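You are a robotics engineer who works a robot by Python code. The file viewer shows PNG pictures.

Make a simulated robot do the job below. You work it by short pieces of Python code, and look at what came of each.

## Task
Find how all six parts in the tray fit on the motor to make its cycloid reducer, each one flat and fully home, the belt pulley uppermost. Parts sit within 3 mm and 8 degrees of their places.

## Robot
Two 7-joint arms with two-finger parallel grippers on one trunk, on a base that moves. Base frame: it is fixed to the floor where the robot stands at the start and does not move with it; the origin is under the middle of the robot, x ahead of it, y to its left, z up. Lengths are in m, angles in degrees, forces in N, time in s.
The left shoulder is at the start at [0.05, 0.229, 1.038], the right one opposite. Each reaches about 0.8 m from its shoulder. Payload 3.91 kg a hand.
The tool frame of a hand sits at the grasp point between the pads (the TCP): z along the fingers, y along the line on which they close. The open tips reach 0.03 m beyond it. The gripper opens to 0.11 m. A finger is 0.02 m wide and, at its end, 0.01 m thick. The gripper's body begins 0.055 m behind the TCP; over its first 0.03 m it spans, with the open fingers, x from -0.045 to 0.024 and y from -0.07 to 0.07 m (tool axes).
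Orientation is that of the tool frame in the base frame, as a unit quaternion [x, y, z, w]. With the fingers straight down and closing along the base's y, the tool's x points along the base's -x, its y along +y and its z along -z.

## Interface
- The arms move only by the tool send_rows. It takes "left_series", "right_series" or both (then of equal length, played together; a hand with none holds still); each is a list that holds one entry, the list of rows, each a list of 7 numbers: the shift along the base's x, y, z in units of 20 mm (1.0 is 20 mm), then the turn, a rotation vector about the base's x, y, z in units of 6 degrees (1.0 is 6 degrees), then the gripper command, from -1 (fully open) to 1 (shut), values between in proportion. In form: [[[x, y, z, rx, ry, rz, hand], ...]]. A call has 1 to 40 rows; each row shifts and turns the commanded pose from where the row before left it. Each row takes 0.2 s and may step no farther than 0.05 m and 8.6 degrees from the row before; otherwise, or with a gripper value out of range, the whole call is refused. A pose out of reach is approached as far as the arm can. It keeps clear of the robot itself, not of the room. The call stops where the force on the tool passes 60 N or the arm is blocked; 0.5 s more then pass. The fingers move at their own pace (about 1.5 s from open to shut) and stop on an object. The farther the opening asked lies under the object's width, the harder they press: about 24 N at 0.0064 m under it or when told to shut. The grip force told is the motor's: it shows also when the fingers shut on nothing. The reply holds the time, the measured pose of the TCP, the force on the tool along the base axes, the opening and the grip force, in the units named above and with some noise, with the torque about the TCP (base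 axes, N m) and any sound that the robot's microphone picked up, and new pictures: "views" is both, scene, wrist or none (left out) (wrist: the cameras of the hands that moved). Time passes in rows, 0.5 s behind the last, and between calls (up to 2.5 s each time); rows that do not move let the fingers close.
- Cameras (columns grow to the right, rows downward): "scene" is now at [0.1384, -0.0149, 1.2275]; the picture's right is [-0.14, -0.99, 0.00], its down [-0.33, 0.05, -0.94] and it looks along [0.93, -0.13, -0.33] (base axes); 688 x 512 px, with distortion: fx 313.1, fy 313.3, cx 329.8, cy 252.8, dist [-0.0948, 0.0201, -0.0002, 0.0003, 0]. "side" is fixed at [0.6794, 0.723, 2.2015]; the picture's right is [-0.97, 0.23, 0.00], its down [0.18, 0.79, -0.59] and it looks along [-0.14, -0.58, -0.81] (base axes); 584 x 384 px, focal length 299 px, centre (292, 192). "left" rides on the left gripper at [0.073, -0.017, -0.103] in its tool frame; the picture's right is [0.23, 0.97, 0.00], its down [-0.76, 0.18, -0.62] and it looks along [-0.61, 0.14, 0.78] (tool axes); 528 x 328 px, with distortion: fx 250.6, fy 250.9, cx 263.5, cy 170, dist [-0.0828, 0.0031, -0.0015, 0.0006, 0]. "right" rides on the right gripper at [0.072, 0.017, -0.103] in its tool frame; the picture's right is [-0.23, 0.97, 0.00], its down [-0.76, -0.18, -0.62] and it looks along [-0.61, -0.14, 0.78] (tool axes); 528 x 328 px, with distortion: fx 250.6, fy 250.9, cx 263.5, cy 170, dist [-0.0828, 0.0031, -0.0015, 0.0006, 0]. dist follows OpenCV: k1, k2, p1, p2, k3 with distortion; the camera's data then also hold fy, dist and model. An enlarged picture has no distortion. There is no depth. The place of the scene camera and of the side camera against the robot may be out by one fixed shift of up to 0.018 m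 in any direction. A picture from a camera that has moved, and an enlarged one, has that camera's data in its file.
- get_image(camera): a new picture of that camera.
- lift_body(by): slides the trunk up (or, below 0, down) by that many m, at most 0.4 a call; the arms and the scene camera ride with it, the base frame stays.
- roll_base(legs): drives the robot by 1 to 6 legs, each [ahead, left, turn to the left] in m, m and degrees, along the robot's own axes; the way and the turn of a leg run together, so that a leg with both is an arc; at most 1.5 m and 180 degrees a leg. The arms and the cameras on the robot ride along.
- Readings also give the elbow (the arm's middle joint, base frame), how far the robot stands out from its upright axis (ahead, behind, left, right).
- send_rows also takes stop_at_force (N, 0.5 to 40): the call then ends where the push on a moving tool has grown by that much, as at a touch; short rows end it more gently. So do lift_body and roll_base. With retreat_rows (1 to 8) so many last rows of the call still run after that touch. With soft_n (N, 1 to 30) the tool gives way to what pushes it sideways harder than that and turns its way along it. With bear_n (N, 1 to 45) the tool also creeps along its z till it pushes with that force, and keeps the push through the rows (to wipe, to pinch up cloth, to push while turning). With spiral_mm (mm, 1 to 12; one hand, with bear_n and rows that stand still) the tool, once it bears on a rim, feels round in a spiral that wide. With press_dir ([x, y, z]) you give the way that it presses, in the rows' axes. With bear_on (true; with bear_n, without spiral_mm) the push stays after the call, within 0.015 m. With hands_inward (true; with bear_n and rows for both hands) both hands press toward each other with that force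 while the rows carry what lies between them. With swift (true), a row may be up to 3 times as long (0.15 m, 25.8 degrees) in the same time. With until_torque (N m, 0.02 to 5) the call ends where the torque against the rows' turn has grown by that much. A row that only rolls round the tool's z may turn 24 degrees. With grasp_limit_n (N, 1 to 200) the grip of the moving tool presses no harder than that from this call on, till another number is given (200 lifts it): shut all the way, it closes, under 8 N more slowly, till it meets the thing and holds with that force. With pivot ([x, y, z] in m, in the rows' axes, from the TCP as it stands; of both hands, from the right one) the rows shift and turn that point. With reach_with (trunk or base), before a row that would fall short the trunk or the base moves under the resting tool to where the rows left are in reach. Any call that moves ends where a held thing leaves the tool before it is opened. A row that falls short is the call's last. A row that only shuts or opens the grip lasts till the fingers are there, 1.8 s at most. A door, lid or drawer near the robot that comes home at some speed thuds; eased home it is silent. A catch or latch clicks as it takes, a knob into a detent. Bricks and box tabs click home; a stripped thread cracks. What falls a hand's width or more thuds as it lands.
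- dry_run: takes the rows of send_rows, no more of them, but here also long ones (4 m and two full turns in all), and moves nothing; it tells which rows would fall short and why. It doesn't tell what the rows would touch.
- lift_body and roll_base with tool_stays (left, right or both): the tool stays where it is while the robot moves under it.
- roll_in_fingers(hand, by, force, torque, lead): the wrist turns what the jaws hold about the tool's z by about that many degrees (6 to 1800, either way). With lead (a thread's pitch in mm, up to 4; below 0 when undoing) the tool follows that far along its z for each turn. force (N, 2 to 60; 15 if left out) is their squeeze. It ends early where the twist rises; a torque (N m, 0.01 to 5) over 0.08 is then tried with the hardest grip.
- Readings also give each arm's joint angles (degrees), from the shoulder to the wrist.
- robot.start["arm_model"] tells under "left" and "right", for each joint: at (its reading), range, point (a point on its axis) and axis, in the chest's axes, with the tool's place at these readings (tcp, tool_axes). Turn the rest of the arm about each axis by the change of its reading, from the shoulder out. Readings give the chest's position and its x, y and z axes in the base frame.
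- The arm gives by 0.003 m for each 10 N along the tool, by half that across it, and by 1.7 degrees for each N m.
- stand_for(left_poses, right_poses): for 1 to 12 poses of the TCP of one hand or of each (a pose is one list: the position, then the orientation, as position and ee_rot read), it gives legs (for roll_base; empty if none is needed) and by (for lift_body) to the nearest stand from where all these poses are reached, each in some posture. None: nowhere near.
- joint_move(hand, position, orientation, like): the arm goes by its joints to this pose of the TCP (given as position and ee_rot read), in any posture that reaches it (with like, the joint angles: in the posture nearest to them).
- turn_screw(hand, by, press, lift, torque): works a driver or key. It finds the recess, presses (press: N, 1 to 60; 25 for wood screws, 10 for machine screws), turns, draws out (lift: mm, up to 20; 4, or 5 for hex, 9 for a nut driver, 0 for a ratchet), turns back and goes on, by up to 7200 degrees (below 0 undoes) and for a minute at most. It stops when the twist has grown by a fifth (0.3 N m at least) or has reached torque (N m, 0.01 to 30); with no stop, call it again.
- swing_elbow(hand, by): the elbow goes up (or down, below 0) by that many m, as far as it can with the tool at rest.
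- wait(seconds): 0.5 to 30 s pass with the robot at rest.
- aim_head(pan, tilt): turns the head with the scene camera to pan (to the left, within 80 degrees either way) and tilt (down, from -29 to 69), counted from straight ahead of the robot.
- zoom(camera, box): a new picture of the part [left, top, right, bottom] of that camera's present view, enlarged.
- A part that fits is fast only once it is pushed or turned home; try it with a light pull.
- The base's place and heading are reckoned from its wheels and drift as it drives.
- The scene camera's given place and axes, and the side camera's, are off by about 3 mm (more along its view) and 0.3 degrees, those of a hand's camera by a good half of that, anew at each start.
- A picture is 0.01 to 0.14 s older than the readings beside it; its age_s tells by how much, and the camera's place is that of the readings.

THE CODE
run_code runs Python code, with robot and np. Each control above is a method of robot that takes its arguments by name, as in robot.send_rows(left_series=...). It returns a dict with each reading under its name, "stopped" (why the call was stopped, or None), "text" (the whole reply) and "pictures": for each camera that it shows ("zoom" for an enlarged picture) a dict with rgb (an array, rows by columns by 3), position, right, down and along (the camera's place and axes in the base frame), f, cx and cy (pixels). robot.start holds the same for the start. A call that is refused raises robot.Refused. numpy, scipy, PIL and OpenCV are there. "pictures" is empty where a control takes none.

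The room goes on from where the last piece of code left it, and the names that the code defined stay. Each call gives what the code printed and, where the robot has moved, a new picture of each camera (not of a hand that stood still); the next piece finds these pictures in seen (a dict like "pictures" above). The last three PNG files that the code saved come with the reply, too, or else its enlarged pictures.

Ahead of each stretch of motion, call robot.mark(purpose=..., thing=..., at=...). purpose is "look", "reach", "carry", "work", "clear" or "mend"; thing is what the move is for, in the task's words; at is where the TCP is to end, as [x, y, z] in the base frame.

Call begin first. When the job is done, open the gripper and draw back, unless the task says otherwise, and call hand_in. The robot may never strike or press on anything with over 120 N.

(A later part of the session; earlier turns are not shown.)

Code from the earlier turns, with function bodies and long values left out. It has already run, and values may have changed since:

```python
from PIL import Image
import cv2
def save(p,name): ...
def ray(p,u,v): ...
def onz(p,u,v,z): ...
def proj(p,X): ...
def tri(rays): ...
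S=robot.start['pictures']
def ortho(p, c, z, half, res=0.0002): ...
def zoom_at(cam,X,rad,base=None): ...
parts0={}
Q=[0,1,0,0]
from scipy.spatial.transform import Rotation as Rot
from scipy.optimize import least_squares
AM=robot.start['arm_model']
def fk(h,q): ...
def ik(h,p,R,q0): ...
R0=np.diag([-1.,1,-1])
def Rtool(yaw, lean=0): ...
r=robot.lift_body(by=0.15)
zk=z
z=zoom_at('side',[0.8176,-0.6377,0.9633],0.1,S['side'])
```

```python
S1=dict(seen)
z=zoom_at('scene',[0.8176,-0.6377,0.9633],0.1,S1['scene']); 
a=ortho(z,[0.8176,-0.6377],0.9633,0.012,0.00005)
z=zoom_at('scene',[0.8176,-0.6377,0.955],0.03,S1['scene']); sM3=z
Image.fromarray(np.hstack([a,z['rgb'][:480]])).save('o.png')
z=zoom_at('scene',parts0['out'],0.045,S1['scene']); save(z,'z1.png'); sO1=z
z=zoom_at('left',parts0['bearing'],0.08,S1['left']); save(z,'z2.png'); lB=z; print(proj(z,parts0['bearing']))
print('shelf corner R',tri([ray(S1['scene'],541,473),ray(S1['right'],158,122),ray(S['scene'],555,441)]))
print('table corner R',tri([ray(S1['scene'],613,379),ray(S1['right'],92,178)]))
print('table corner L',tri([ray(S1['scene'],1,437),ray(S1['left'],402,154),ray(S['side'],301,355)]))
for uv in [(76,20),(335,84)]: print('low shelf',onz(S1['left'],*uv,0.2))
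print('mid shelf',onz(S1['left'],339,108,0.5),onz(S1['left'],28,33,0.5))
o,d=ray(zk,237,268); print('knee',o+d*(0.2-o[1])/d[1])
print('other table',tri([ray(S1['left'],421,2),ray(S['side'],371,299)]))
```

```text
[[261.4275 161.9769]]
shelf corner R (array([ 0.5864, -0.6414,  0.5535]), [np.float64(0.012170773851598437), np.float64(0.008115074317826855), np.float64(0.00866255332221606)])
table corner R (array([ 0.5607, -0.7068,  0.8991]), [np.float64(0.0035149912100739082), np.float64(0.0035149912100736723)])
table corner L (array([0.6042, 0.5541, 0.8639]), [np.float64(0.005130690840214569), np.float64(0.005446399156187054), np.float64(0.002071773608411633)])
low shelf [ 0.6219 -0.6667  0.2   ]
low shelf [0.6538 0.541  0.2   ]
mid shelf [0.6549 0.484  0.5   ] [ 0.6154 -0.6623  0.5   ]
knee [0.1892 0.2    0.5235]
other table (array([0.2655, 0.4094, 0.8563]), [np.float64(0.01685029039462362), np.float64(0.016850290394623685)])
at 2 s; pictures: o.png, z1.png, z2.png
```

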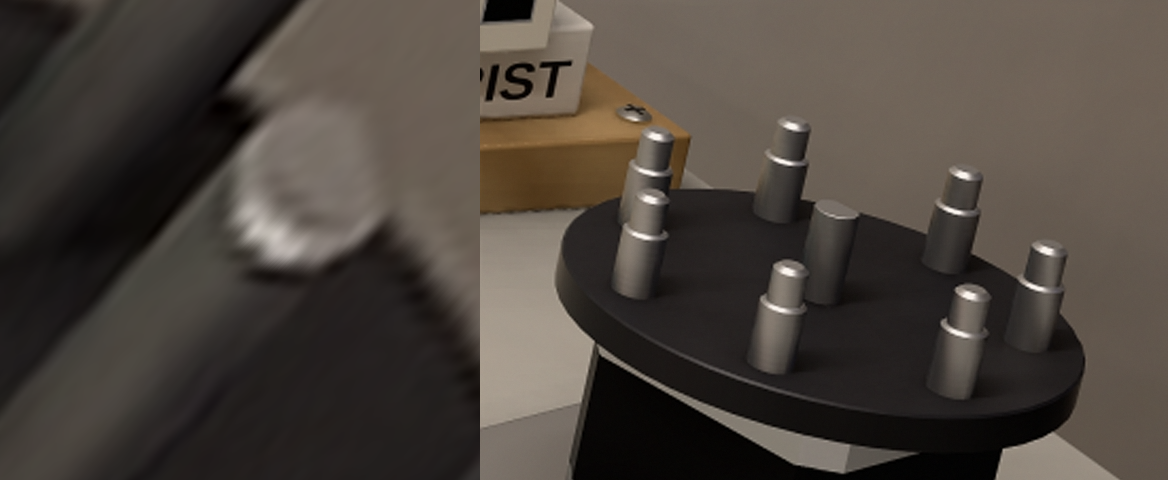

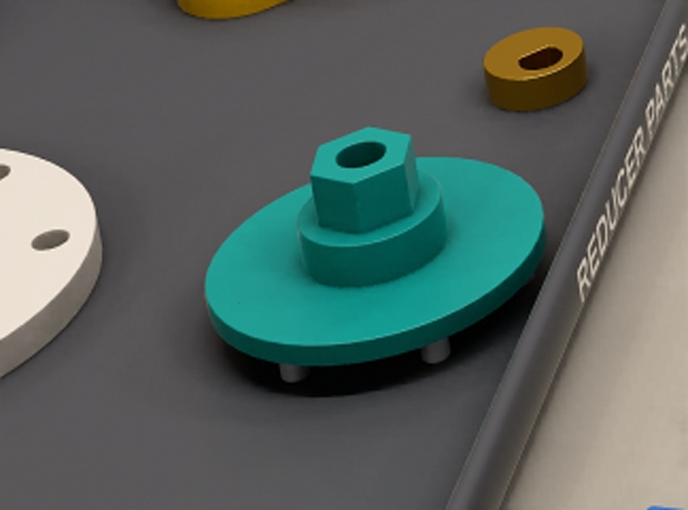

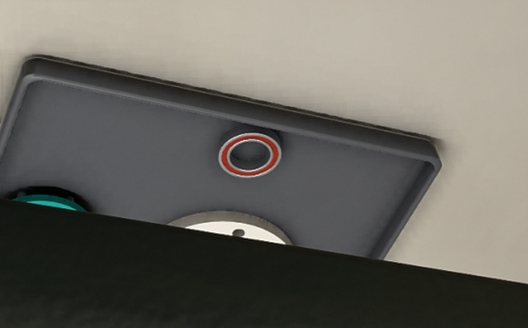

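```python
from scipy.ndimage import map_coordinates, gaussian_filter
def circ(c,r,z,a0=0,a1=360,n=72):
    t=np.radians(np.linspace(a0,a1,n,endpoint=(a1-a0)<360))
    P=np.stack([c[0]+r*np.cos(t),c[1]+r*np.sin(t),np.full(n,z)],-1)
    T=np.stack([-np.sin(t),np.cos(t),0*t],-1)
    return P,T
def seg(a,b,n=10,m=0.15):
    a=np.array(a,float);b=np.array(b,float); s=np.linspace(m,1-m,n)[:,None]
    return a+(b-a)*s, np.tile((b-a)/np.linalg.norm(b-a),(n,1))
def pol(c,r,ang,z): return np.array([c[0]+r*np.cos(np.radians(ang)),c[1]+r*np.sin(np.radians(ang)),z])
def hexa(c,af,ang,z,n=10,m=0.15):
    r=af/np.sqrt(3); return [seg(pol(c,r,ang+60*k,z),pol(c,r,ang+60*k+60,z),n,m) for k in range(6)]
def cat(L): return np.vstack([l[0] for l in L]),np.vstack([l[1] for l in L])
def find_edges(p,P,T,w,sig=1.0,thr=2.0):
    key='_sm%g'%sig
    if key not in p: p[key]=gaussian_filter(p['rgb'].astype(np.float32),(sig,sig,0))
    im=p[key]; H,W=im.shape[:2]
    uv=proj(p,P); t=proj(p,P+T*1e-5)-uv; t/=np.linalg.norm(t,axis=1)[:,None]+1e-12
    nr=np.stack([t[:,1],-t[:,0]],-1)
    s=np.arange(-w-1,w+1.01,0.25)
    pts=uv[:,None]+nr[:,None]*s[None,:,None]
    pr=0
    for o in (-1.5,0,1.5):
        q=pts+o*t[:,None]
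        pr=pr+np.stack([map_coordinates(im[...,c],[q[...,1],q[...,0]],order=1,mode='nearest') for c in range(3)],-1)/3
    g=np.linalg.norm(pr[:,8:]-pr[:,:-8],axis=-1)/2; ss=s[4:-4]
    k=np.argmax(g*np.exp(-0.5*(ss/(w*1.0))**2),1)
    out=np.zeros(len(P));ok=np.zeros(len(P),bool)
    for i in range(len(P)):
        j=k[i]
        while 0<j<len(ss)-1 and g[i,j+1]>g[i,j]: j+=1
        while 0<j<len(ss)-1 and g[i,j-1]>g[i,j]: j-=1
        if 0<j<len(ss)-1 and g[i,j]>thr:
            a,b,c=g[i,j-1:j+2]; out[i]=ss[j]+0.25*0.5*(a-c)/(a-2*b+c-1e-9); ok[i]=True
    E=uv+nr*out[:,None]
    ok&=(E[:,0]>2)&(E[:,0]<W-3)&(E[:,1]>2)&(E[:,1]<H-3)
    return E,nr,ok
def fit(model,par,free,pics,ws=(8,4,3,2),thr=2.0,mask=None,verbose=True,prior=None):
    par=dict(par)
    sc=np.array([1.0 if k.startswith('a') else 1e-3 for k in free])
    for w in ws:
        obs=[]
        for p in pics:
            P,T=model(par,p); E,nr,ok=find_edges(p,P,T,w,thr=thr)
            if mask is not None: ok&=mask(p,P)
            obs.append((E,nr,ok))
        x0=np.array([par[k] for k in free])
        def res(x):
            q=dict(par); q.update(zip(free,x0+x*sc))
            L=[((proj(p,model(q,p)[0])-E)*nr).sum(1)[ok] for p,(E,nr,ok) in zip(pics,obs)]
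            if prior: L.append(np.array([(q[k]-v[0])/v[1] for k,v in prior.items()]))
            return np.concatenate(L)
        s=least_squares(res,np.zeros(len(free)),loss='cauchy',f_scale=max(0.4,w/5),diff_step=None,jac='2-point')
        par.update(zip(free,x0+s.x*sc))
    for p,o in zip(pics,obs): p['_obs']=o
    if verbose: print('n',len(s.fun),'med px %.2f'%np.median(np.abs(s.fun)),{k:round(float(par[k]),2 if k.startswith('a') else 5) for k in free})
    return par
def overlay(p,model,par,scale=2,obs=False):
    im=cv2.resize(p['rgb'],None,fx=scale,fy=scale,interpolation=cv2.INTER_CUBIC)
    for u,v in proj(p,model(par,p)[0]):
        if abs(u)<5000 and abs(v)<5000: cv2.circle(im,(int(round(((u+.5)*scale-.5)*16)),int(round(((v+.5)*scale-.5)*16))),16,(255,0,255),-1,cv2.LINE_AA,4)
    return im
def azim(p,c): d=np.array(p['position'])[:2]-np.array(c)[:2]; return np.degrees(np.arctan2(d[1],d[0]))
def m_out(q,p):
    c=(q['x'],q['y']); z=q['z']; az=azim(p,c)   # z: top of the plate
    L=[circ(c,q['R'],z,az-150,az+150,80),circ(c,q['R'],z-q['t'],az-70,az+70,30),circ(c,q['rh'],z,az-70,az+70,20),circ(c,q['rh'],z+q['hh'],az-100,az+100,30),circ(c,q['rb'],z+q['hx'],n=24)]
    L+=hexa(c,q['w'],q['a'],z+q['hx'])
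    return cat(L)
zt=0.889+0.0175
V=[onz(sO1,*uv,zt) for uv in [(319,146),(369,127),(411,135),(406,162),(356,182),(311,174)]]
c=np.mean(V,0); print(c,[(round(np.degrees(np.arctan2(*(v-c)[1::-1]))%60,1),round(np.linalg.norm(v-c)*1000,1)) for v in V])
a0=np.degrees(np.angle(np.mean([np.exp(6j*np.arctan2(*(v-c)[1::-1])) for v in V])))/6
qo=dict(x=c[0],y=c[1],z=0.889,R=0.0305,t=0.004,rh=0.013,hh=0.008,rb=0.0045,hx=0.0175,w=0.017,a=a0)
qo=fit(m_out,qo,['x','y','R','t','rh','hh','rb','hx','w','a'],[sO1],ws=(10,6,4,3))
for uv in [(292,375),(437,356)]:
    for zz in (0.879,0.878,0.877):
        v=onz(sO1,*uv,zz)[:2]-[qo['x'],qo['y']]; print(uv,zz,round(np.linalg.norm(v)*1000,1),round(np.degrees(np.arctan2(v[1],v[0]))%60,1))
Image.fromarray(overlay(sO1,m_out,qo)).save('o.png')
print(onz(lB,250.5,155,0.883)-parts0['bearing'])
```

```text
[0.8795 0.2333 0.9065] [(np.float64(6.0), np.float64(9.8)), (np.float64(6.4), np.float64(9.4)), (np.float64(5.3), np.float64(9.4)), (np.float64(6.8), np.float64(9.8)), (np.float64(7.5), np.float64(9.5)), (np.float64(4.8), np.float64(9.7))]
n 244 med px 0.25 {'x': 0.87424, 'y': 0.23185, 'R': 0.03013, 't': 3e-05, 'rh': 0.0128, 'hh': 0.0093, 'rb': 0.00441, 'hx': 0.02088, 'w': 0.01671, 'a': 5.15}
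(292, 375) 0.879 26.6 37.3
(292, 375) 0.878 25.5 34.9
(292, 375) 0.877 24.4 32.4
(437, 356) 0.879 26.9 34.3
(437, 356) 0.878 25.5 35.3
(437, 356) 0.877 24.0 36.3
[-0.0033 -0.0068 -0.    ]
at 2 s; pictures: o.png
```

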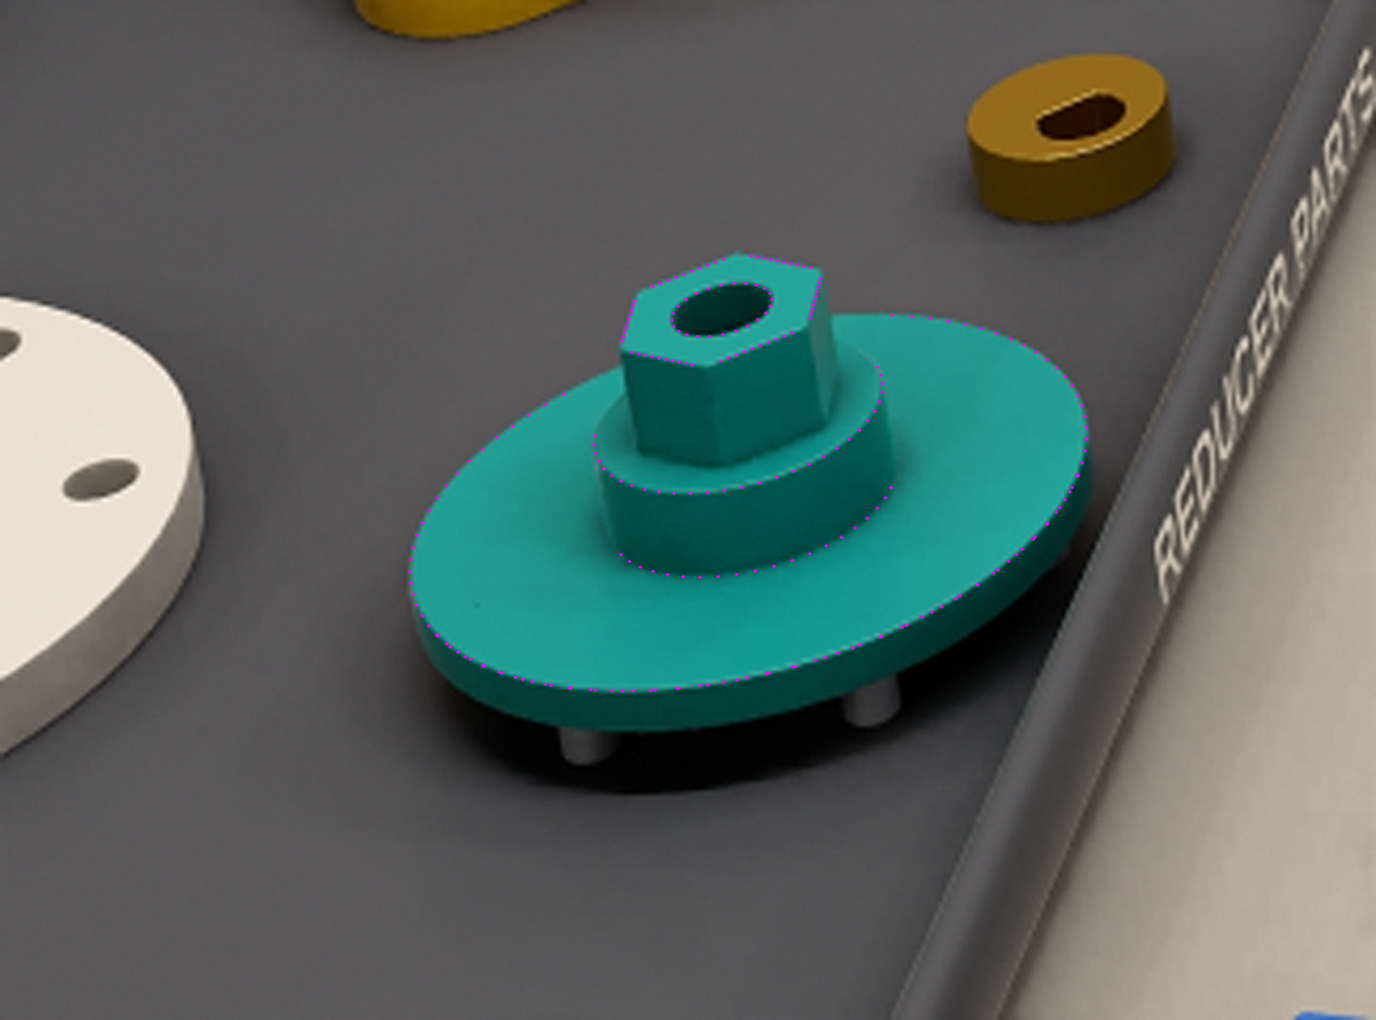

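```python
def Rz(a): return Rot.from_euler('z',a,degrees=True).as_matrix()
def ikw(h,X,R,base,cz=1.19,q0=None):
    B=Rz(base[2]); p=B.T@(np.array(X)-[base[0],base[1],cz])
    q,e,a=ik(h,p,B.T@R,np.array(q0 if q0 is not None else [90,15,-90,60,-85,90,-100.]))
    return q,e,a,B@fk(h,q)[2][3]+[base[0],base[1],cz]
off=np.array([-0.003,-0.005,0])
for base in [(0.36,0.13,5),(0.36,0.14,10),(0.37,0.14,12),(0.37,0.13,-6)]:
    print(base)
    for h,n,yaw in [('left','cam',60),('right','bearing',0),('left','disc',0),('right','out',0),('right','cover',0),('left','pulley',0)]:
        X=parts0[n]+off; X[2]=0.91
        q,e,a,el=ikw(h,X,Rtool(yaw),base); print('  ',h,n,np.round(q),round(e,4),round(a,1),np.round(el,2))
z=robot.zoom(camera='side',box=[330,150,480,320])['pictures']['zoom']; save(z,'z1.png')
```

```text
(0.36, 0.13, 5)
   left cam [ 83.   3. -95.  46. -92.  81. -82.] 0.0 0.0 [0.7  0.39 1.15]
   right bearing [  82.  -16.  -97.   56.  -94.   81. -102.] 0.0 0.0 [0.71 0.04 1.15]
   left disc [  81.   -8.  -92.    8.  -90.   76. -169.] 0.0049 5.2 [0.69 0.32 1.14]
   right out [  83.   -3.  -96.   57.  -93.   81. -114.] 0.0 0.0 [ 0.73 -0.03  1.15]
   right cover [  79.  -23.  -90.   29.  -99.   77. -122.] 0.0061 6.4 [0.69 0.07 1.14]
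   left pulley [  82.   12.  -94.   35.  -90.   81. -162.] 0.0 0.0 [0.69 0.44 1.15]
(0.36, 0.14, 10)
   left cam [ 82. -11. -95.  29. -91.  81. -90.] 0.0 0.0 [0.68 0.35 1.15]
   right bearing [ 82.  -6. -97.  67. -95.  81. -96.] 0.0 0.0 [0.74 0.03 1.15]
   left disc [  81.  -14.  -92.    8.  -92.   71. -168.] 0.01 10.3 [0.67 0.33 1.14]
   right out [  83.    7.  -96.   67.  -94.   81. -109.] 0.0 0.0 [ 0.75 -0.04  1.15]
   right cover [  81.  -19.  -96.   28.  -91.   81. -122.] 0.0 0.0 [0.71 0.09 1.15]
   left pulley [  82.   -4.  -93.   13.  -90.   81. -172.] 0.0008 0.9 [0.68 0.38 1.14]
(0.37, 0.14, 12)
   left cam [ 82. -12. -95.  31. -91.  81. -89.] 0.0 0.0 [0.68 0.35 1.15]
   right bearing [ 82.  -3. -97.  71. -95.  81. -93.] 0.0 0.0 [0.76 0.03 1.15]
   left disc [  81.  -16.  -96.    8.  -89.   71. -168.] 0.0096 9.9 [0.68 0.33 1.14]
   right out [  83.   11.  -96.   73.  -94.   81. -105.] 0.0 0.0 [ 0.77 -0.05  1.15]
   right cover [  82.  -12.  -96.   40.  -92.   81. -115.] 0.0 0.0 [0.74 0.07 1.15]
   left pulley [  82.   -6.  -93.   14.  -90.   81. -172.] 0.0004 0.5 [0.68 0.39 1.14]
(0.37, 0.13, -6)
   left cam [ 83.  25. -95.  70. -94.  80. -69.] 0.0 0.0 [0.74 0.44 1.15]
   right bearing [  75.  -23.  -90.   56. -105.   79. -106.] 0.0074 7.8 [0.68 0.01 1.12]
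   left disc [  83.   21.  -94.   45.  -90.   80. -150.] 0.0 0.0 [0.75 0.42 1.15]
   right out [  81.  -21.  -97.   39.  -92.   81. -125.] 0.0 0.0 [ 0.69 -0.    1.15]
   right cover [  76.  -23.  -90.   44. -104.   65. -118.] 0.02 19.6 [0.68 0.01 1.12]
   left pulley [  83.   38.  -95.   63.  -91.   79. -149.] 0.0 0.0 [0.71 0.5  1.16]
at 2 s; pictures: z1.png
```

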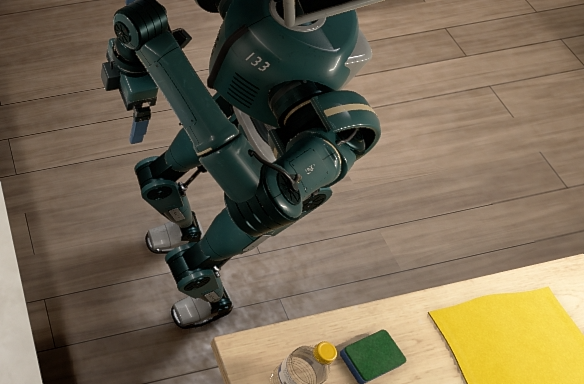

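```python
ST={'r':r}
def upd(r):
    ST['r']=r; return r
def drive_to(x,y,hd,**kw):
    bx,by,bh=ST['r']['robot x, y, heading']; th=hd-bh
    d=(Rz(bh+th/2).T@np.array([x-bx,y-by,0]))[:2]/np.sinc(np.radians(th)/2/np.pi)
    return upd(robot.roll_base(legs=[[float(d[0]),float(d[1]),float(th)]],**kw))
robot.mark(purpose='reach',thing='cam and bearing in the tray',at=[0.74,0.30,1.29])
r=drive_to(0.36,0.13,7); print(r['text'])
r=upd(robot.aim_head(pan=8,tilt=48)); print(r['stopped'],r['time'])
```

```text
time: 5.2
left_position: [0.7376, 0.3029, 1.2895]
left_ee_rot: [-0.061, 0.998, 0.0, 0.0]
left_force: [0.3, 0.0, -0.4]
left_torque: [0.0, 0.0, 0.0]
left_finger_gap: 0.1101
left_gripper_force: 0.0
left_joint angles: [123.1, 30.0, -80.2, 88.4, -59.4, 115.1, -111.9]
left_elbow: [0.5955, 0.527, 1.3423]
right_position: [0.6917, 0.0169, 1.3098]
right_ee_rot: [-0.06, 0.998, 0.0, 0.001]
right_force: [-0.2, -0.2, -0.5]
right_torque: [-0.01, -0.05, -0.04]
right_finger_gap: 0.1101
right_gripper_force: 0.0
right_joint angles: [131.5, 38.5, -79.9, 101.3, -47.3, 115.2, -104.2]
right_elbow: [0.6438, -0.2447, 1.3589]
trunk travel left (down, up): [-0.409, 0.094]
robot x, y, heading: [0.3579, 0.1299, 6.6]
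stands out: [0.443, 0.295, 0.433, 0.471]
chest position: [0.3585, 0.1304, 1.1894]
chest axes: [[0.9927, 0.1209, -0.0003], [-0.1209, 0.9927, -0.0002], [0.0002, 0.0002, 1.0]]
head pan, tilt: [-7.8, 19.4]
None 6.5
at 6 s; pictures: scene, right, left, side
```

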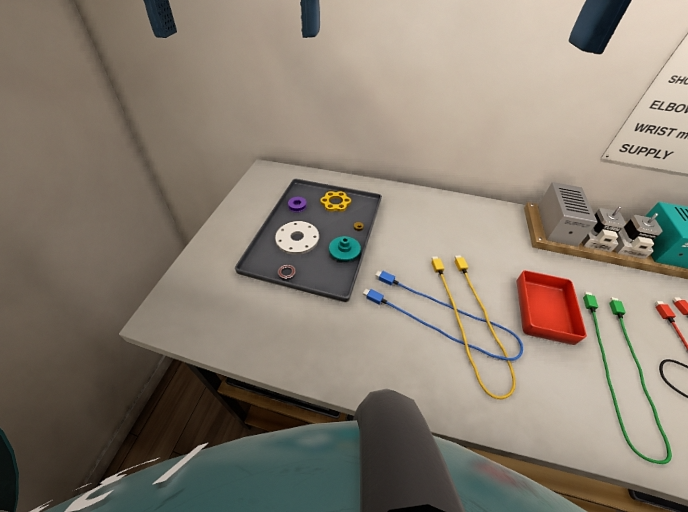

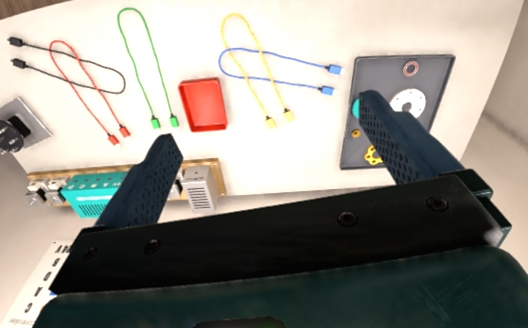

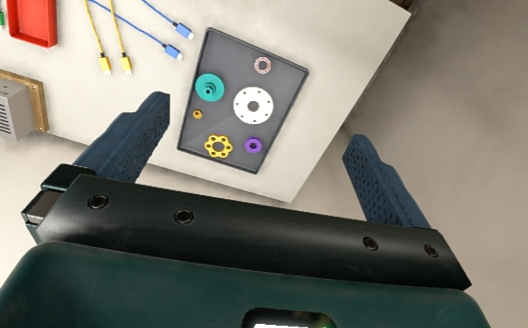

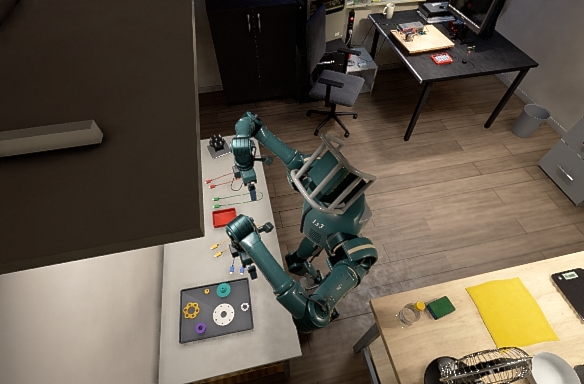

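```python
S2=dict(seen)
print(proj(S2['right'],[0.815,-0.643,0.9633]))
z=robot.zoom(camera='right',box=[0,112,70,160])['pictures']['zoom']; rM=z
V2={}
for n,X in parts0.items():
    V2[n]={c:zoom_at(c,X+off,{'scene':0.075,'left':0.05,'right':0.06}[c],S2[c]) for c in ['scene','left','right']}
FZ={}
for h,boxes in [('left',[[110,80,198,135],[315,122,403,177]]),('right',[[120,122,208,177],[330,80,418,135]])]:
    FZ[h]=[robot.zoom(camera=h,box=b)['pictures']['zoom'] for b in boxes]
Image.fromarray(cv2.resize(rM['rgb'],None,fx=2,fy=2,interpolation=cv2.INTER_CUBIC)).save('z1.png')
t=[V2[n]['left']['rgb'] for n in parts0]
Image.fromarray(np.vstack([np.hstack(t[:3]),np.hstack(t[3:])])).save('z2.png')
Image.fromarray(np.vstack([np.hstack([p['rgb'] for p in FZ[h]]) for h in FZ])).save('z3.png')
g=robot.get_image(camera='left'); print(g.keys(), g['text'])
for n in parts0: print(V2[n]['left']['position'],V2[n]['left']['along'],V2[n]['left']['f'])
```

```text
[[ -9.5787 139.2758]]
dict_keys(['stopped', 'text', 'taken', 'pictures']) taken
[0.6673 0.2776 1.3924] [ 0.5853  0.2132 -0.7823] 1719.5
[0.6673 0.2776 1.3924] [ 0.5853  0.2132 -0.7823] 1491.3
[0.6673 0.2776 1.3924] [ 0.5853  0.2132 -0.7823] 1942.3
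[0.6673 0.2776 1.3924] [ 0.5853  0.2132 -0.7823] 1562.3
[0.6673 0.2776 1.3924] [ 0.5853  0.2132 -0.7823] 1719.5
[0.6673 0.2776 1.3924] [ 0.5853  0.2132 -0.7823] 1939.4
at 6 s; pictures: z1.png, z2.png, z3.png
```

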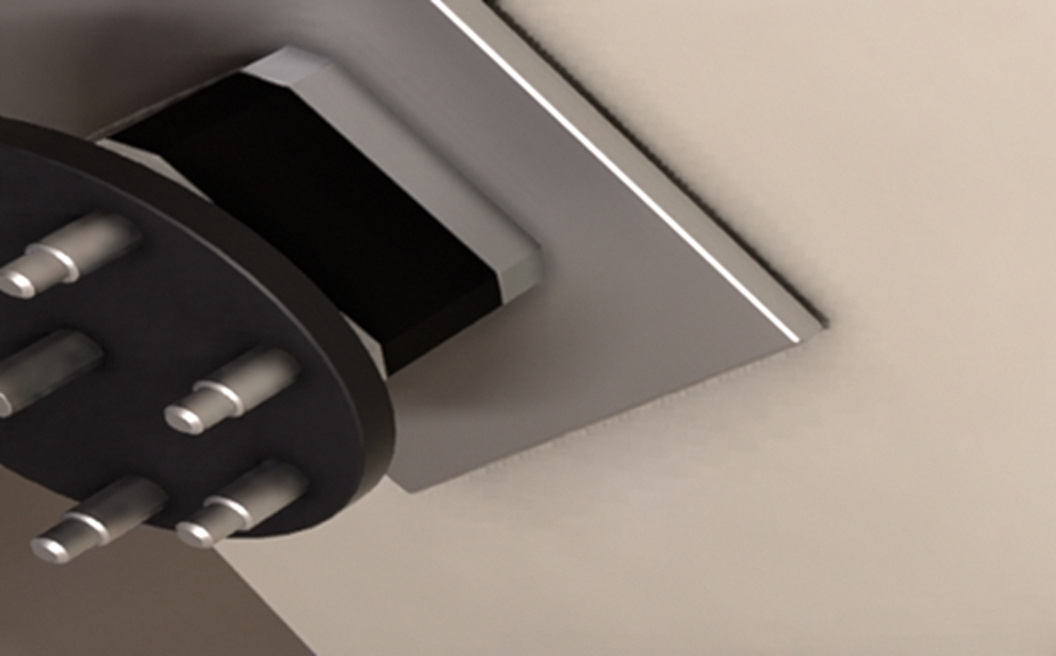

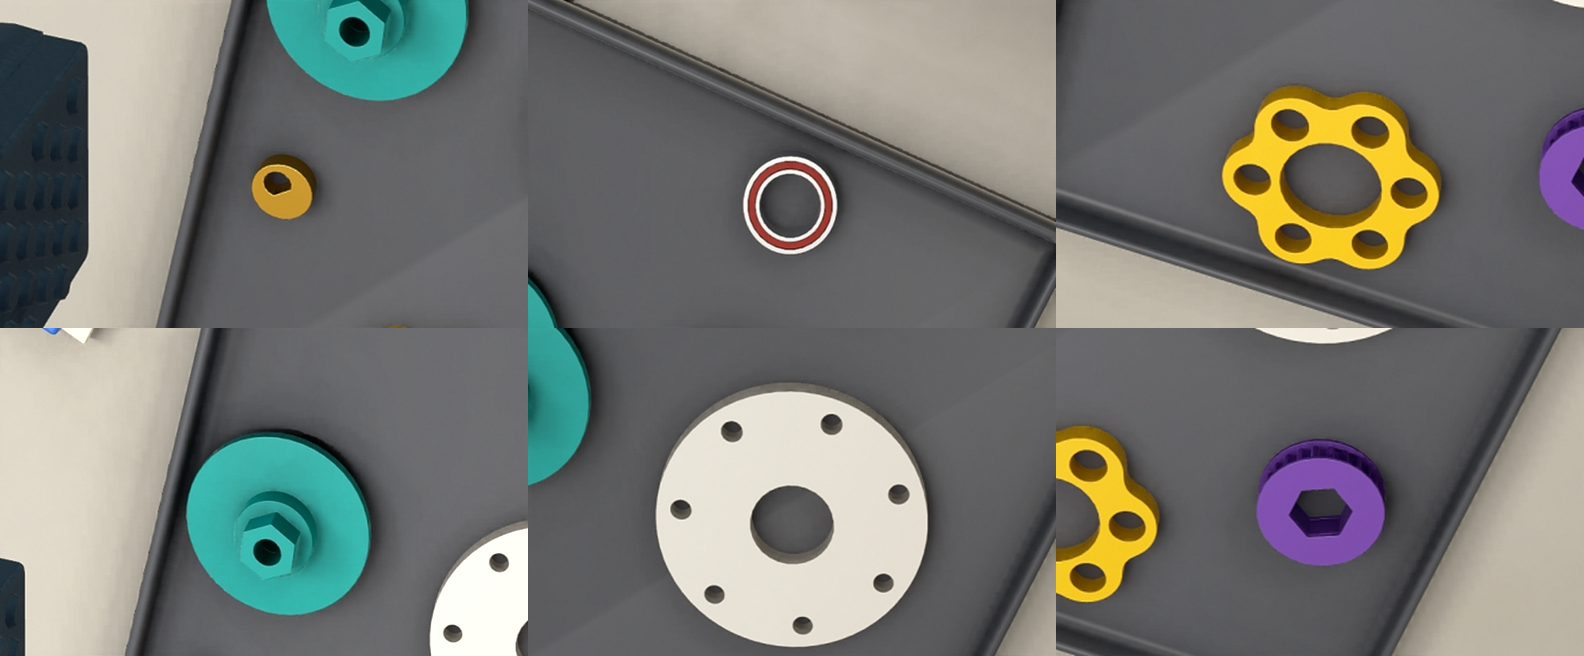

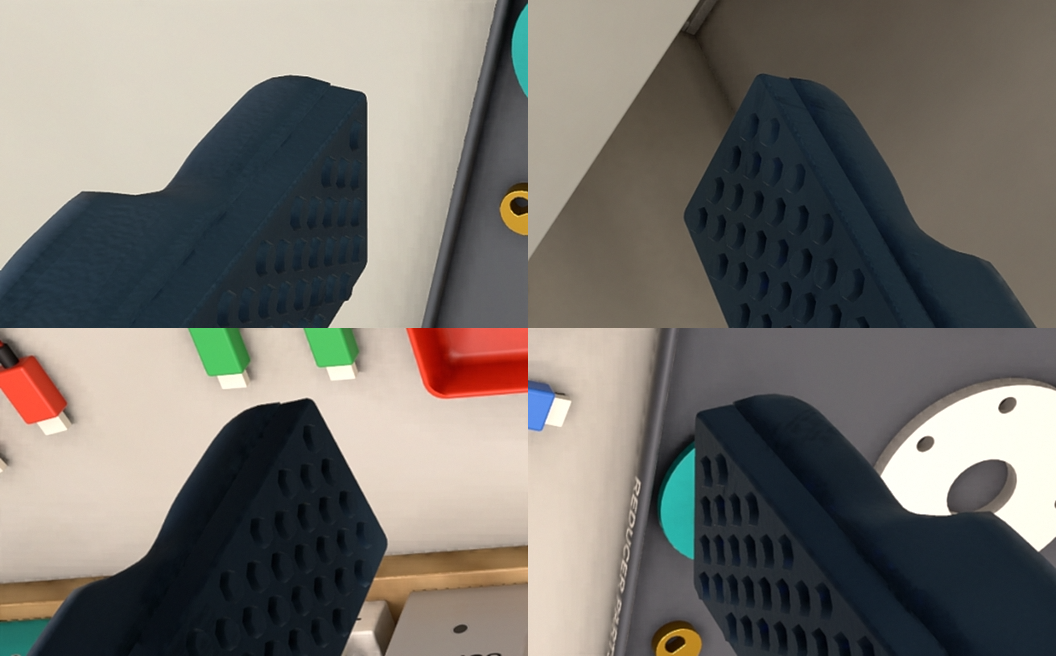

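```python
for h in ['left','right','scene']:
    for s in (S,S1): print(h,s[h]['position'],s[h]['right'],s[h]['down'],s[h]['along'])
def Rcam(p):
    M=np.stack([p['right'],p['down'],p['along']],1); u,_,vt=np.linalg.svd(M); return u@vt
# nominal camera axes in the tool frame (mirror pair)
Mr=R0.T@Rcam(S['right']); print(Mr.T)
Ml=np.diag([1,-1,1])@Mr@np.diag([-1,1,1]); print(Ml.T)
CT={'left':Ml,'right':Mr}
for h in CT:
    for s in (S,S1,S2):
        Rt=Rcam(s[h])@CT[h].T; print(h,Rot.from_matrix(Rt).as_quat())
FP={'left':[(0,(367.5,93),(0.01,-0.055)),(0,(367.5,261),(-0.01,-0.055)),(1,(231,73),(0.01,0.055)),(1,(155.5,216),(-0.01,0.055))],
    'right':[(0,(312,70),(0.01,-0.055)),(0,(388,216),(-0.01,-0.055)),(1,(167,82),(0.01,0.055)),(1,(167,258),(-0.01,0.055))]}
def toolpic(p,h,c):
    q=dict(p); q['position']=np.array(c); q['right'],q['down'],q['along']=CT[h].T; return q
C0={'left':np.array([0.073,-0.017,-0.103]),'right':np.array([0.072,0.017,-0.103])}
for h in FP:
    print(h,[onz(toolpic(FZ[h][i],h,C0[h]),*uv,0.03) for i,uv,_ in FP[h]])
```

```text
left [0.3246 0.1083 1.2423] [-0.2288  0.9735 -0.0026] [0.7611 0.1806 0.623 ] [ 0.6069  0.1406 -0.7823]
left [0.3244 0.1084 1.3934] [-0.2278  0.9737  0.0002] [0.7617 0.1782 0.623 ] [ 0.6066  0.142  -0.7822]
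right [ 0.247  -0.1351  1.2626] [ 0.2267  0.9739 -0.    ] [ 0.7621 -0.1774  0.6227] [ 0.6065 -0.1412 -0.7825]
right [ 0.2463 -0.1346  1.4136] [0.2273 0.9738 0.0006] [ 0.7624 -0.1784  0.6221] [ 0.6058 -0.141  -0.783 ]
scene [ 0.1384 -0.0149  1.2275] [-0.1359 -0.9907  0.    ] [-0.3293  0.0452 -0.9431] [ 0.9344 -0.1282 -0.3324]
scene [ 0.1386 -0.0149  1.3775] [-0.1359 -0.9907  0.    ] [-0.3295  0.0452 -0.9431] [ 0.9343 -0.1282 -0.3326]
[[-0.2267  0.974   0.    ]
 [-0.7621 -0.1774 -0.6227]
 [-0.6065 -0.1412  0.7825]]
[[ 0.2267  0.974  -0.    ]
 [-0.7621  0.1774 -0.6227]
 [-0.6065  0.1412  0.7825]]
left [-0.0011  1.     -0.0012  0.0005]
left [-0.0006  1.      0.0001  0.0002]
left [-0.0614  0.9981 -0.0008  0.0004]
right [0. 1. 0. 0.]
right [ 0.0003  1.      0.0004 -0.0003]
right [-0.06    0.9982 -0.     -0.0002]
left [array([ 0.0106, -0.0555,  0.03  ]), array([-0.0082, -0.0555,  0.03  ]), array([0.0104, 0.0549, 0.03  ]), array([-0.0087,  0.0549,  0.03  ])]
right [array([ 0.0101, -0.0557,  0.03  ]), array([-0.0095, -0.0558,  0.03  ]), array([0.0104, 0.0566, 0.03  ]), array([-0.0091,  0.0567,  0.03  ])]
at 6 s; pictures: none, as the robot has not moved
```

```python
def m_cam(q,p):
    # x,y: centre of the D hole; a: direction of the flat and of the eccentric
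    c=(q['x'],q['y']); z=q['z']; a=q['a']; co=pol(c,q['e'],a,z)
    h=np.degrees(np.arccos(np.clip(q['f']/q['r'],-1,1)))
    return cat([circ(co,q['R'],z,n=60),circ(c,q['r'],z,a+h+12,a+360-h-12,30),seg(pol(c,q['r'],a-h,z),pol(c,q['r'],a+h,z),14)])
def m_brg(q,p):
    c=(q['x'],q['y']); z=q['z']
    return cat([circ(c,q[k],z,n=60) for k in ('R','r','r1','r2')])
def m_disc(q,p):
    c=(q['x'],q['y']); z=q['z']
    return cat([circ(c,q['r'],z,n=60)]+[circ(pol(c,q['P'],q['a']+60*k,z),q['rh'],z,n=24) for k in range(6)])
def m_cover(q,p):
    c=(q['x'],q['y']); z=q['z']
    return cat([circ(c,q['R'],z,n=90),circ(c,q['r'],z,n=60)]+[circ(pol(c,q['P'],q['a']+360/7*k,z),q['rh'],z,n=20) for k in range(7)])
def m_pul(q,p):
    c=(q['x'],q['y']); z=q['z']
    return cat([circ(c,q['R'],z,n=72)]+hexa(c,q['w'],q['a'],z))
MOD={'cam':m_cam,'bearing':m_brg,'disc':m_disc,'out':m_out,'cover':m_cover,'pulley':m_pul}
uv0={'cam':(277.5,183),'bearing':(262,205),'disc':(274,185),'out':(279,197),'cover':(264,197),'pulley':(264,185)}
PAR={'cam':dict(z=.885,a=37,e=.003,R=.01,r=.0044,f=.0028),'bearing':dict(z=.884,R=.016,r=.0104,r1=.0118,r2=.0144),
'disc':dict(z=.884,r=.0163,P=.025,rh=.006,a=-14.5),'out':dict(qo,t=0.004),'cover':dict(z=.883,R=.044,r=.0135,P=.036,rh=.0035,a=179),'pulley':dict(z=.889,R=.02,w=.018,a=-4)}
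FREE={'cam':['x','y','a','e','R','r','f'],'bearing':['x','y','R','r','r1','r2'],'disc':['x','y','a','r','P','rh'],'out':['x','y','a','R','w','rb','hx'],'cover':['x','y','a','R','r','P','rh'],'pulley':['x','y','a','R','w']}
t=[]
for n in parts0:
    p=V2[n]['left']; X=onz(p,*uv0[n],PAR[n]['z']); PAR[n].update(x=X[0],y=X[1]); print(n)
    PAR[n]=fit(MOD[n],PAR[n],[k for k in FREE[n] if k in 'xya'],[p],ws=(6,4,2) if n!='bearing' else (2,),verbose=False)
    PAR[n]=fit(MOD[n],PAR[n],FREE[n],[p],ws=(2,2))
    t.append(overlay(p,MOD[n],PAR[n],1))
Image.fromarray(np.vstack([np.hstack(t[:3]),np.hstack(t[3:])])).save('z2.png')
t=[overlay(V2[n]['right'],MOD[n],PAR[n],1) for n in parts0]
Image.fromarray(np.vstack([np.hstack(t[:3]),np.hstack(t[3:])])).save('z3.png')
t=[overlay(V2[n]['scene'],MOD[n],PAR[n],1)[60:450,80:608] for n in parts0]
Image.fromarray(np.vstack([np.hstack(t[:3]),np.hstack(t[3:])])).save('z1.png')
```

```text
cam
n 104 med px 0.09 {'x': 0.94816, 'y': 0.22238, 'a': 39.45, 'e': 0.00287, 'R': 0.00949, 'r': 0.00423, 'f': 0.00301}
bearing
n 174 med px 0.49 {'x': 0.80089, 'y': 0.32426, 'R': 0.0158, 'r': 0.01058, 'r1': 0.01174, 'r2': 0.01457}
disc
n 204 med px 0.08 {'x': 1.01815, 'y': 0.28896, 'a': -15.75, 'r': 0.01577, 'P': 0.02426, 'rh': 0.00569}
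out
n 230 med px 0.21 {'x': 0.87988, 'y': 0.23692, 'a': 5.19, 'R': 0.02944, 'w': 0.01607, 'rb': 0.00427, 'hx': 0.02011}
cover
n 210 med px 0.08 {'x': 0.89069, 'y': 0.3351, 'a': 178.67, 'R': 0.04412, 'r': 0.01313, 'P': 0.03501, 'rh': 0.00322}
pulley
n 132 med px 0.12 {'x': 0.98323, 'y': 0.3667, 'a': -5.33, 'R': 0.01969, 'w': 0.01716}
at 6 s; pictures: z2.png, z3.png, z1.png
```

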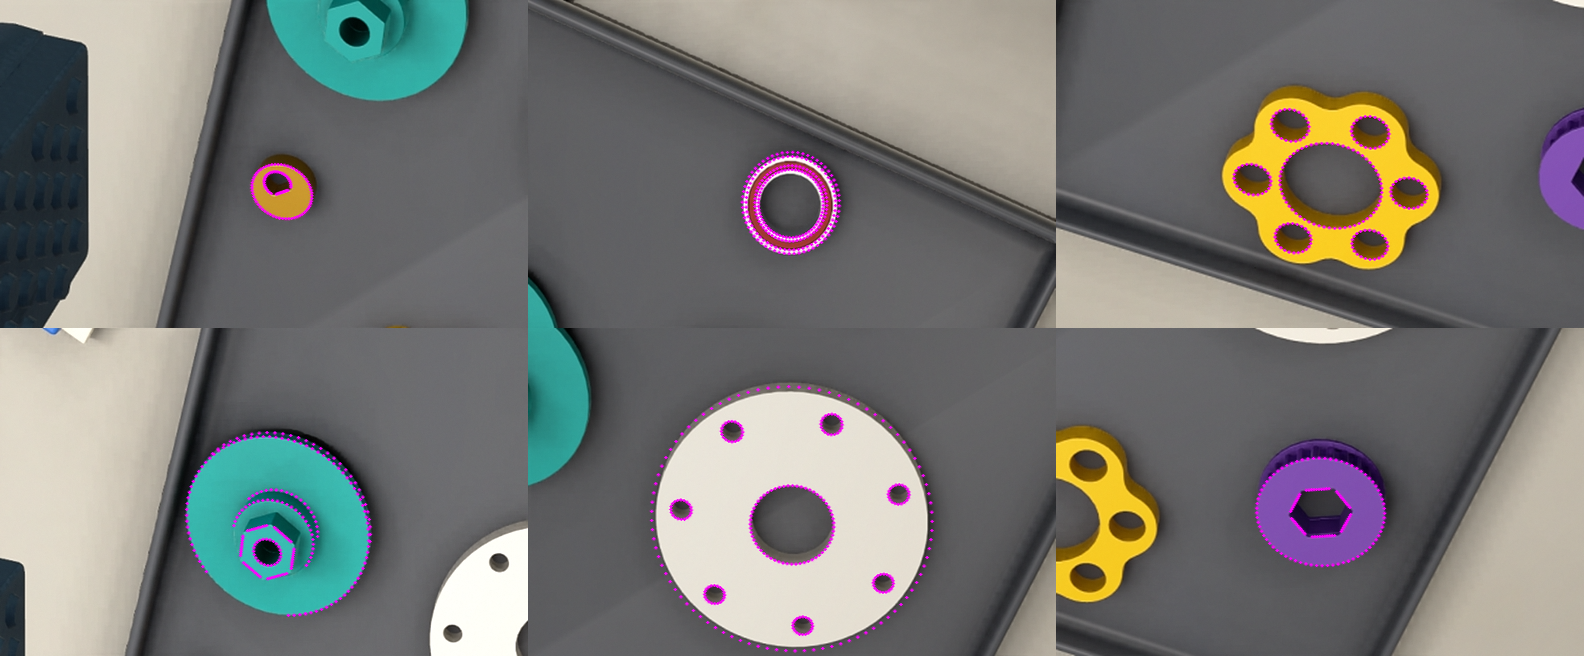

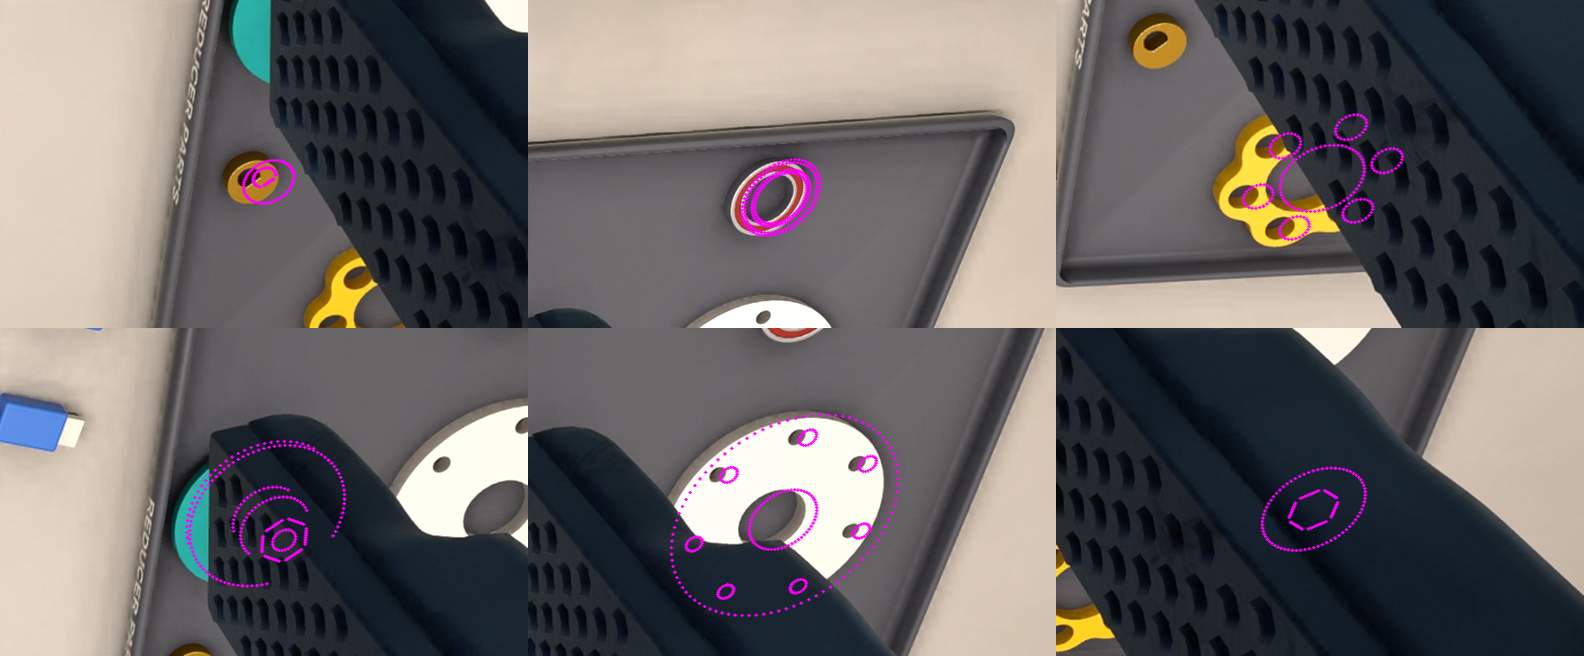

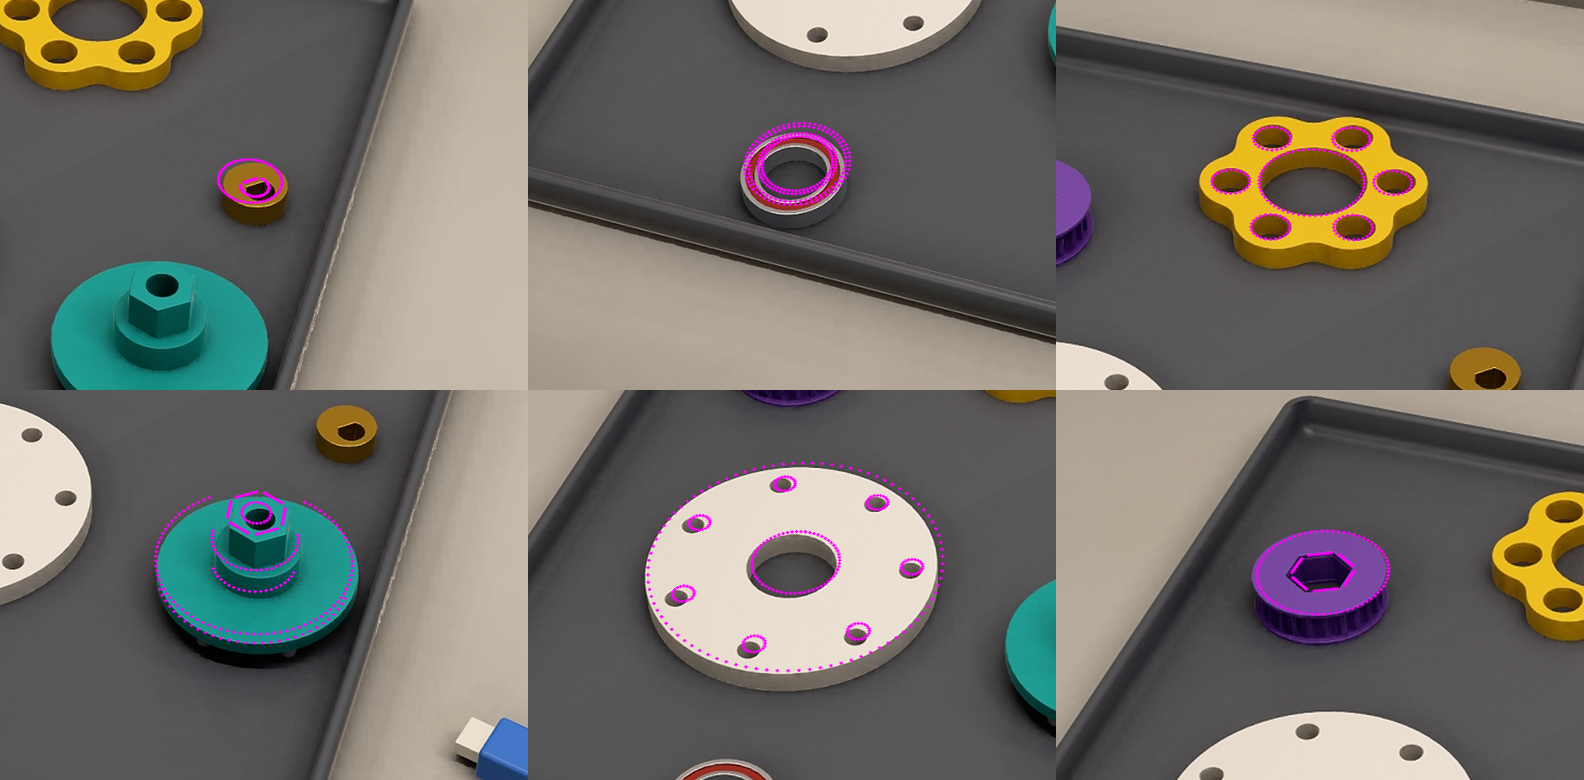

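```python
CC={'left':np.array([0.072,-0.0167,-0.103]),'right':np.array([0.0715,0.0166,-0.103])}  # true camera place in the tool frame (estimate)
GAP={'left':0.11,'right':0.11}
def pic(c): return robot.get_image(camera=c)['pictures'][c]
def pose(h,p=None):
    p=p or pic(h); R=Rcam(p)@CT[h].T
    return np.array(p.get('pos0',p['position']))-R@C0[h],R
def yawof(R): return np.degrees(np.arctan2(-R[0,1],R[1,1]))
def gcmd(g): return float(np.clip(1-2*g/0.11,-1,1))
from scipy.interpolate import CubicSpline
def plan(h,X,R=None,gap=None,n=None,via=None,vmax=0.04,wmax=7.0,start=None,nmin=2):
    p0,Ra=start or pose(h); X=np.array(X,float)
    rv=np.zeros(3) if R is None else Rot.from_matrix(R@Ra.T).as_rotvec(degrees=True)
    C=np.array([p0]+([np.array(v,float) for v in via] if via else [])+[X]); m=len(C)-1
    from math import comb
    u=np.linspace(0,1,400)[:,None]; B=sum(comb(m,k)*u**k*(1-u)**(m-k)*C[k] for k in range(m+1))
    L=np.r_[0,np.cumsum(np.linalg.norm(np.diff(B,axis=0),axis=1))]+1e-12*np.arange(400)
    n=n or max(nmin,int(np.ceil(1.4*max(L[-1]/vmax,np.linalg.norm(rv)/wmax))))
    w=np.sin(np.pi*(np.arange(n)+.5)/n)**0.6; s=np.r_[0,np.cumsum(w)]/w.sum()
    P=np.stack([np.interp(s*L[-1],L,B[:,k]) for k in range(3)],-1)
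    g0=GAP[h]; g1=g0 if gap is None else gap
    return [[*map(float,(P[i+1]-P[i])/0.02),*map(float,rv*(s[i+1]-s[i])/6),gcmd(g1)] for i in range(n)]
def brief(r,hs=('left','right')):
    print('t',r['time'],'stopped:',r['stopped'])
    for h in hs: print(' ',h,r[h+'_position'],'F',r[h+'_force'],'T',r[h+'_torque'],'gap',r[h+'_finger_gap'],r[h+'_gripper_force'],'q',r[h+'_joint angles'])
    known=('time','left_','right_','trunk','robot x','stands','chest','head')
    for l in r['text'].split('\n'):
        if not l.startswith(known) or 'mean' in l: print('  >',l)
def send(rows,quiet=False,**kw):
    r=upd(robot.send_rows(**{h+'_series':[v] for h,v in rows.items()},**kw))
    for h,v in rows.items(): GAP[h]=0.11*(1-v[-1][6])/2
    if not quiet: brief(r,rows.keys())
    return r
def dry(rows): 
    r=robot.dry_run(**{h+'_series':[v] for h,v in rows.items()}); print('dry:',r['text']); return r
def show(h):
    p,R=pose(h); print(h,'tcp',p,'yaw %.2f'%yawof(R),'z axis',R[:,2]); return p,R
tgt=[0.953,0.223,0.955]
rows={'left':plan('left',tgt,Rtool(75),gap=0.036,via=[[0.93,0.235,1.12]])}
d=dry(rows); print(d.keys(),len(rows['left']))
```

```text
dry: every row is in reach
dict_keys(['stopped', 'text', 'every row is in reach', 'pictures']) 15
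at 6 s; pictures: scene, side
```

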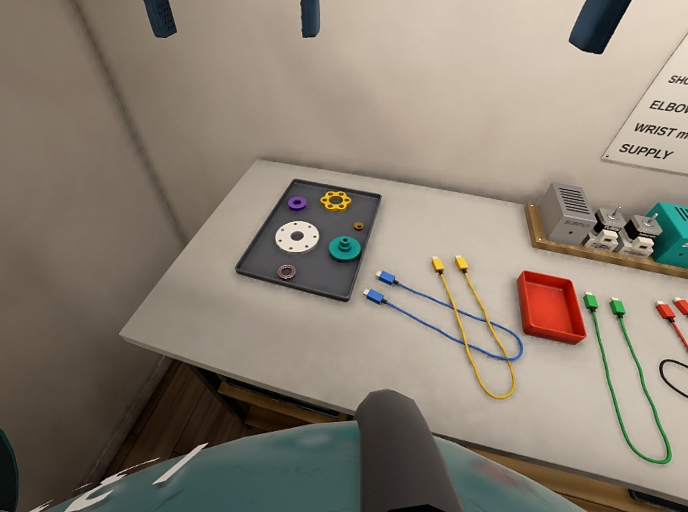

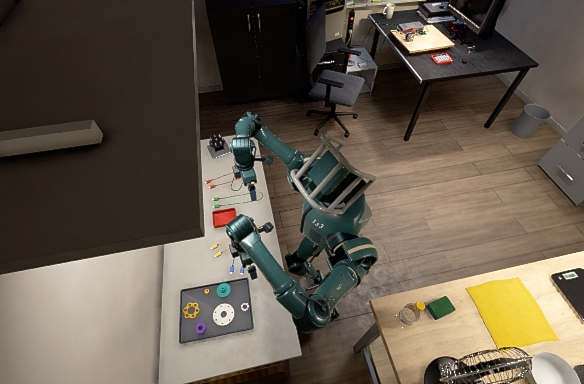

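```python
robot.mark(purpose='reach',thing='eccentric cam',at=[0.953,0.223,0.905])
r=send(rows); show('left'); print(r['chest position'])
```

```text
t 10.0 stopped: None
  left [0.9524, 0.2234, 0.956] F [1.2, 0.2, -0.2] T [-0.03, 0.02, 0.02] gap 0.0357 0.0 q [92.5, -4.3, -111.8, 36.3, -70.5, 79.6, -73.8]
  > left joints allow a turn about the tool's z of: [100.0, -250.0]
left tcp [0.9504 0.2224 0.9553] yaw 74.87 z axis [-0.0069  0.0016 -1.    ]
[0.3586, 0.1304, 1.1899]
at 10 s; pictures: scene, left, side
```

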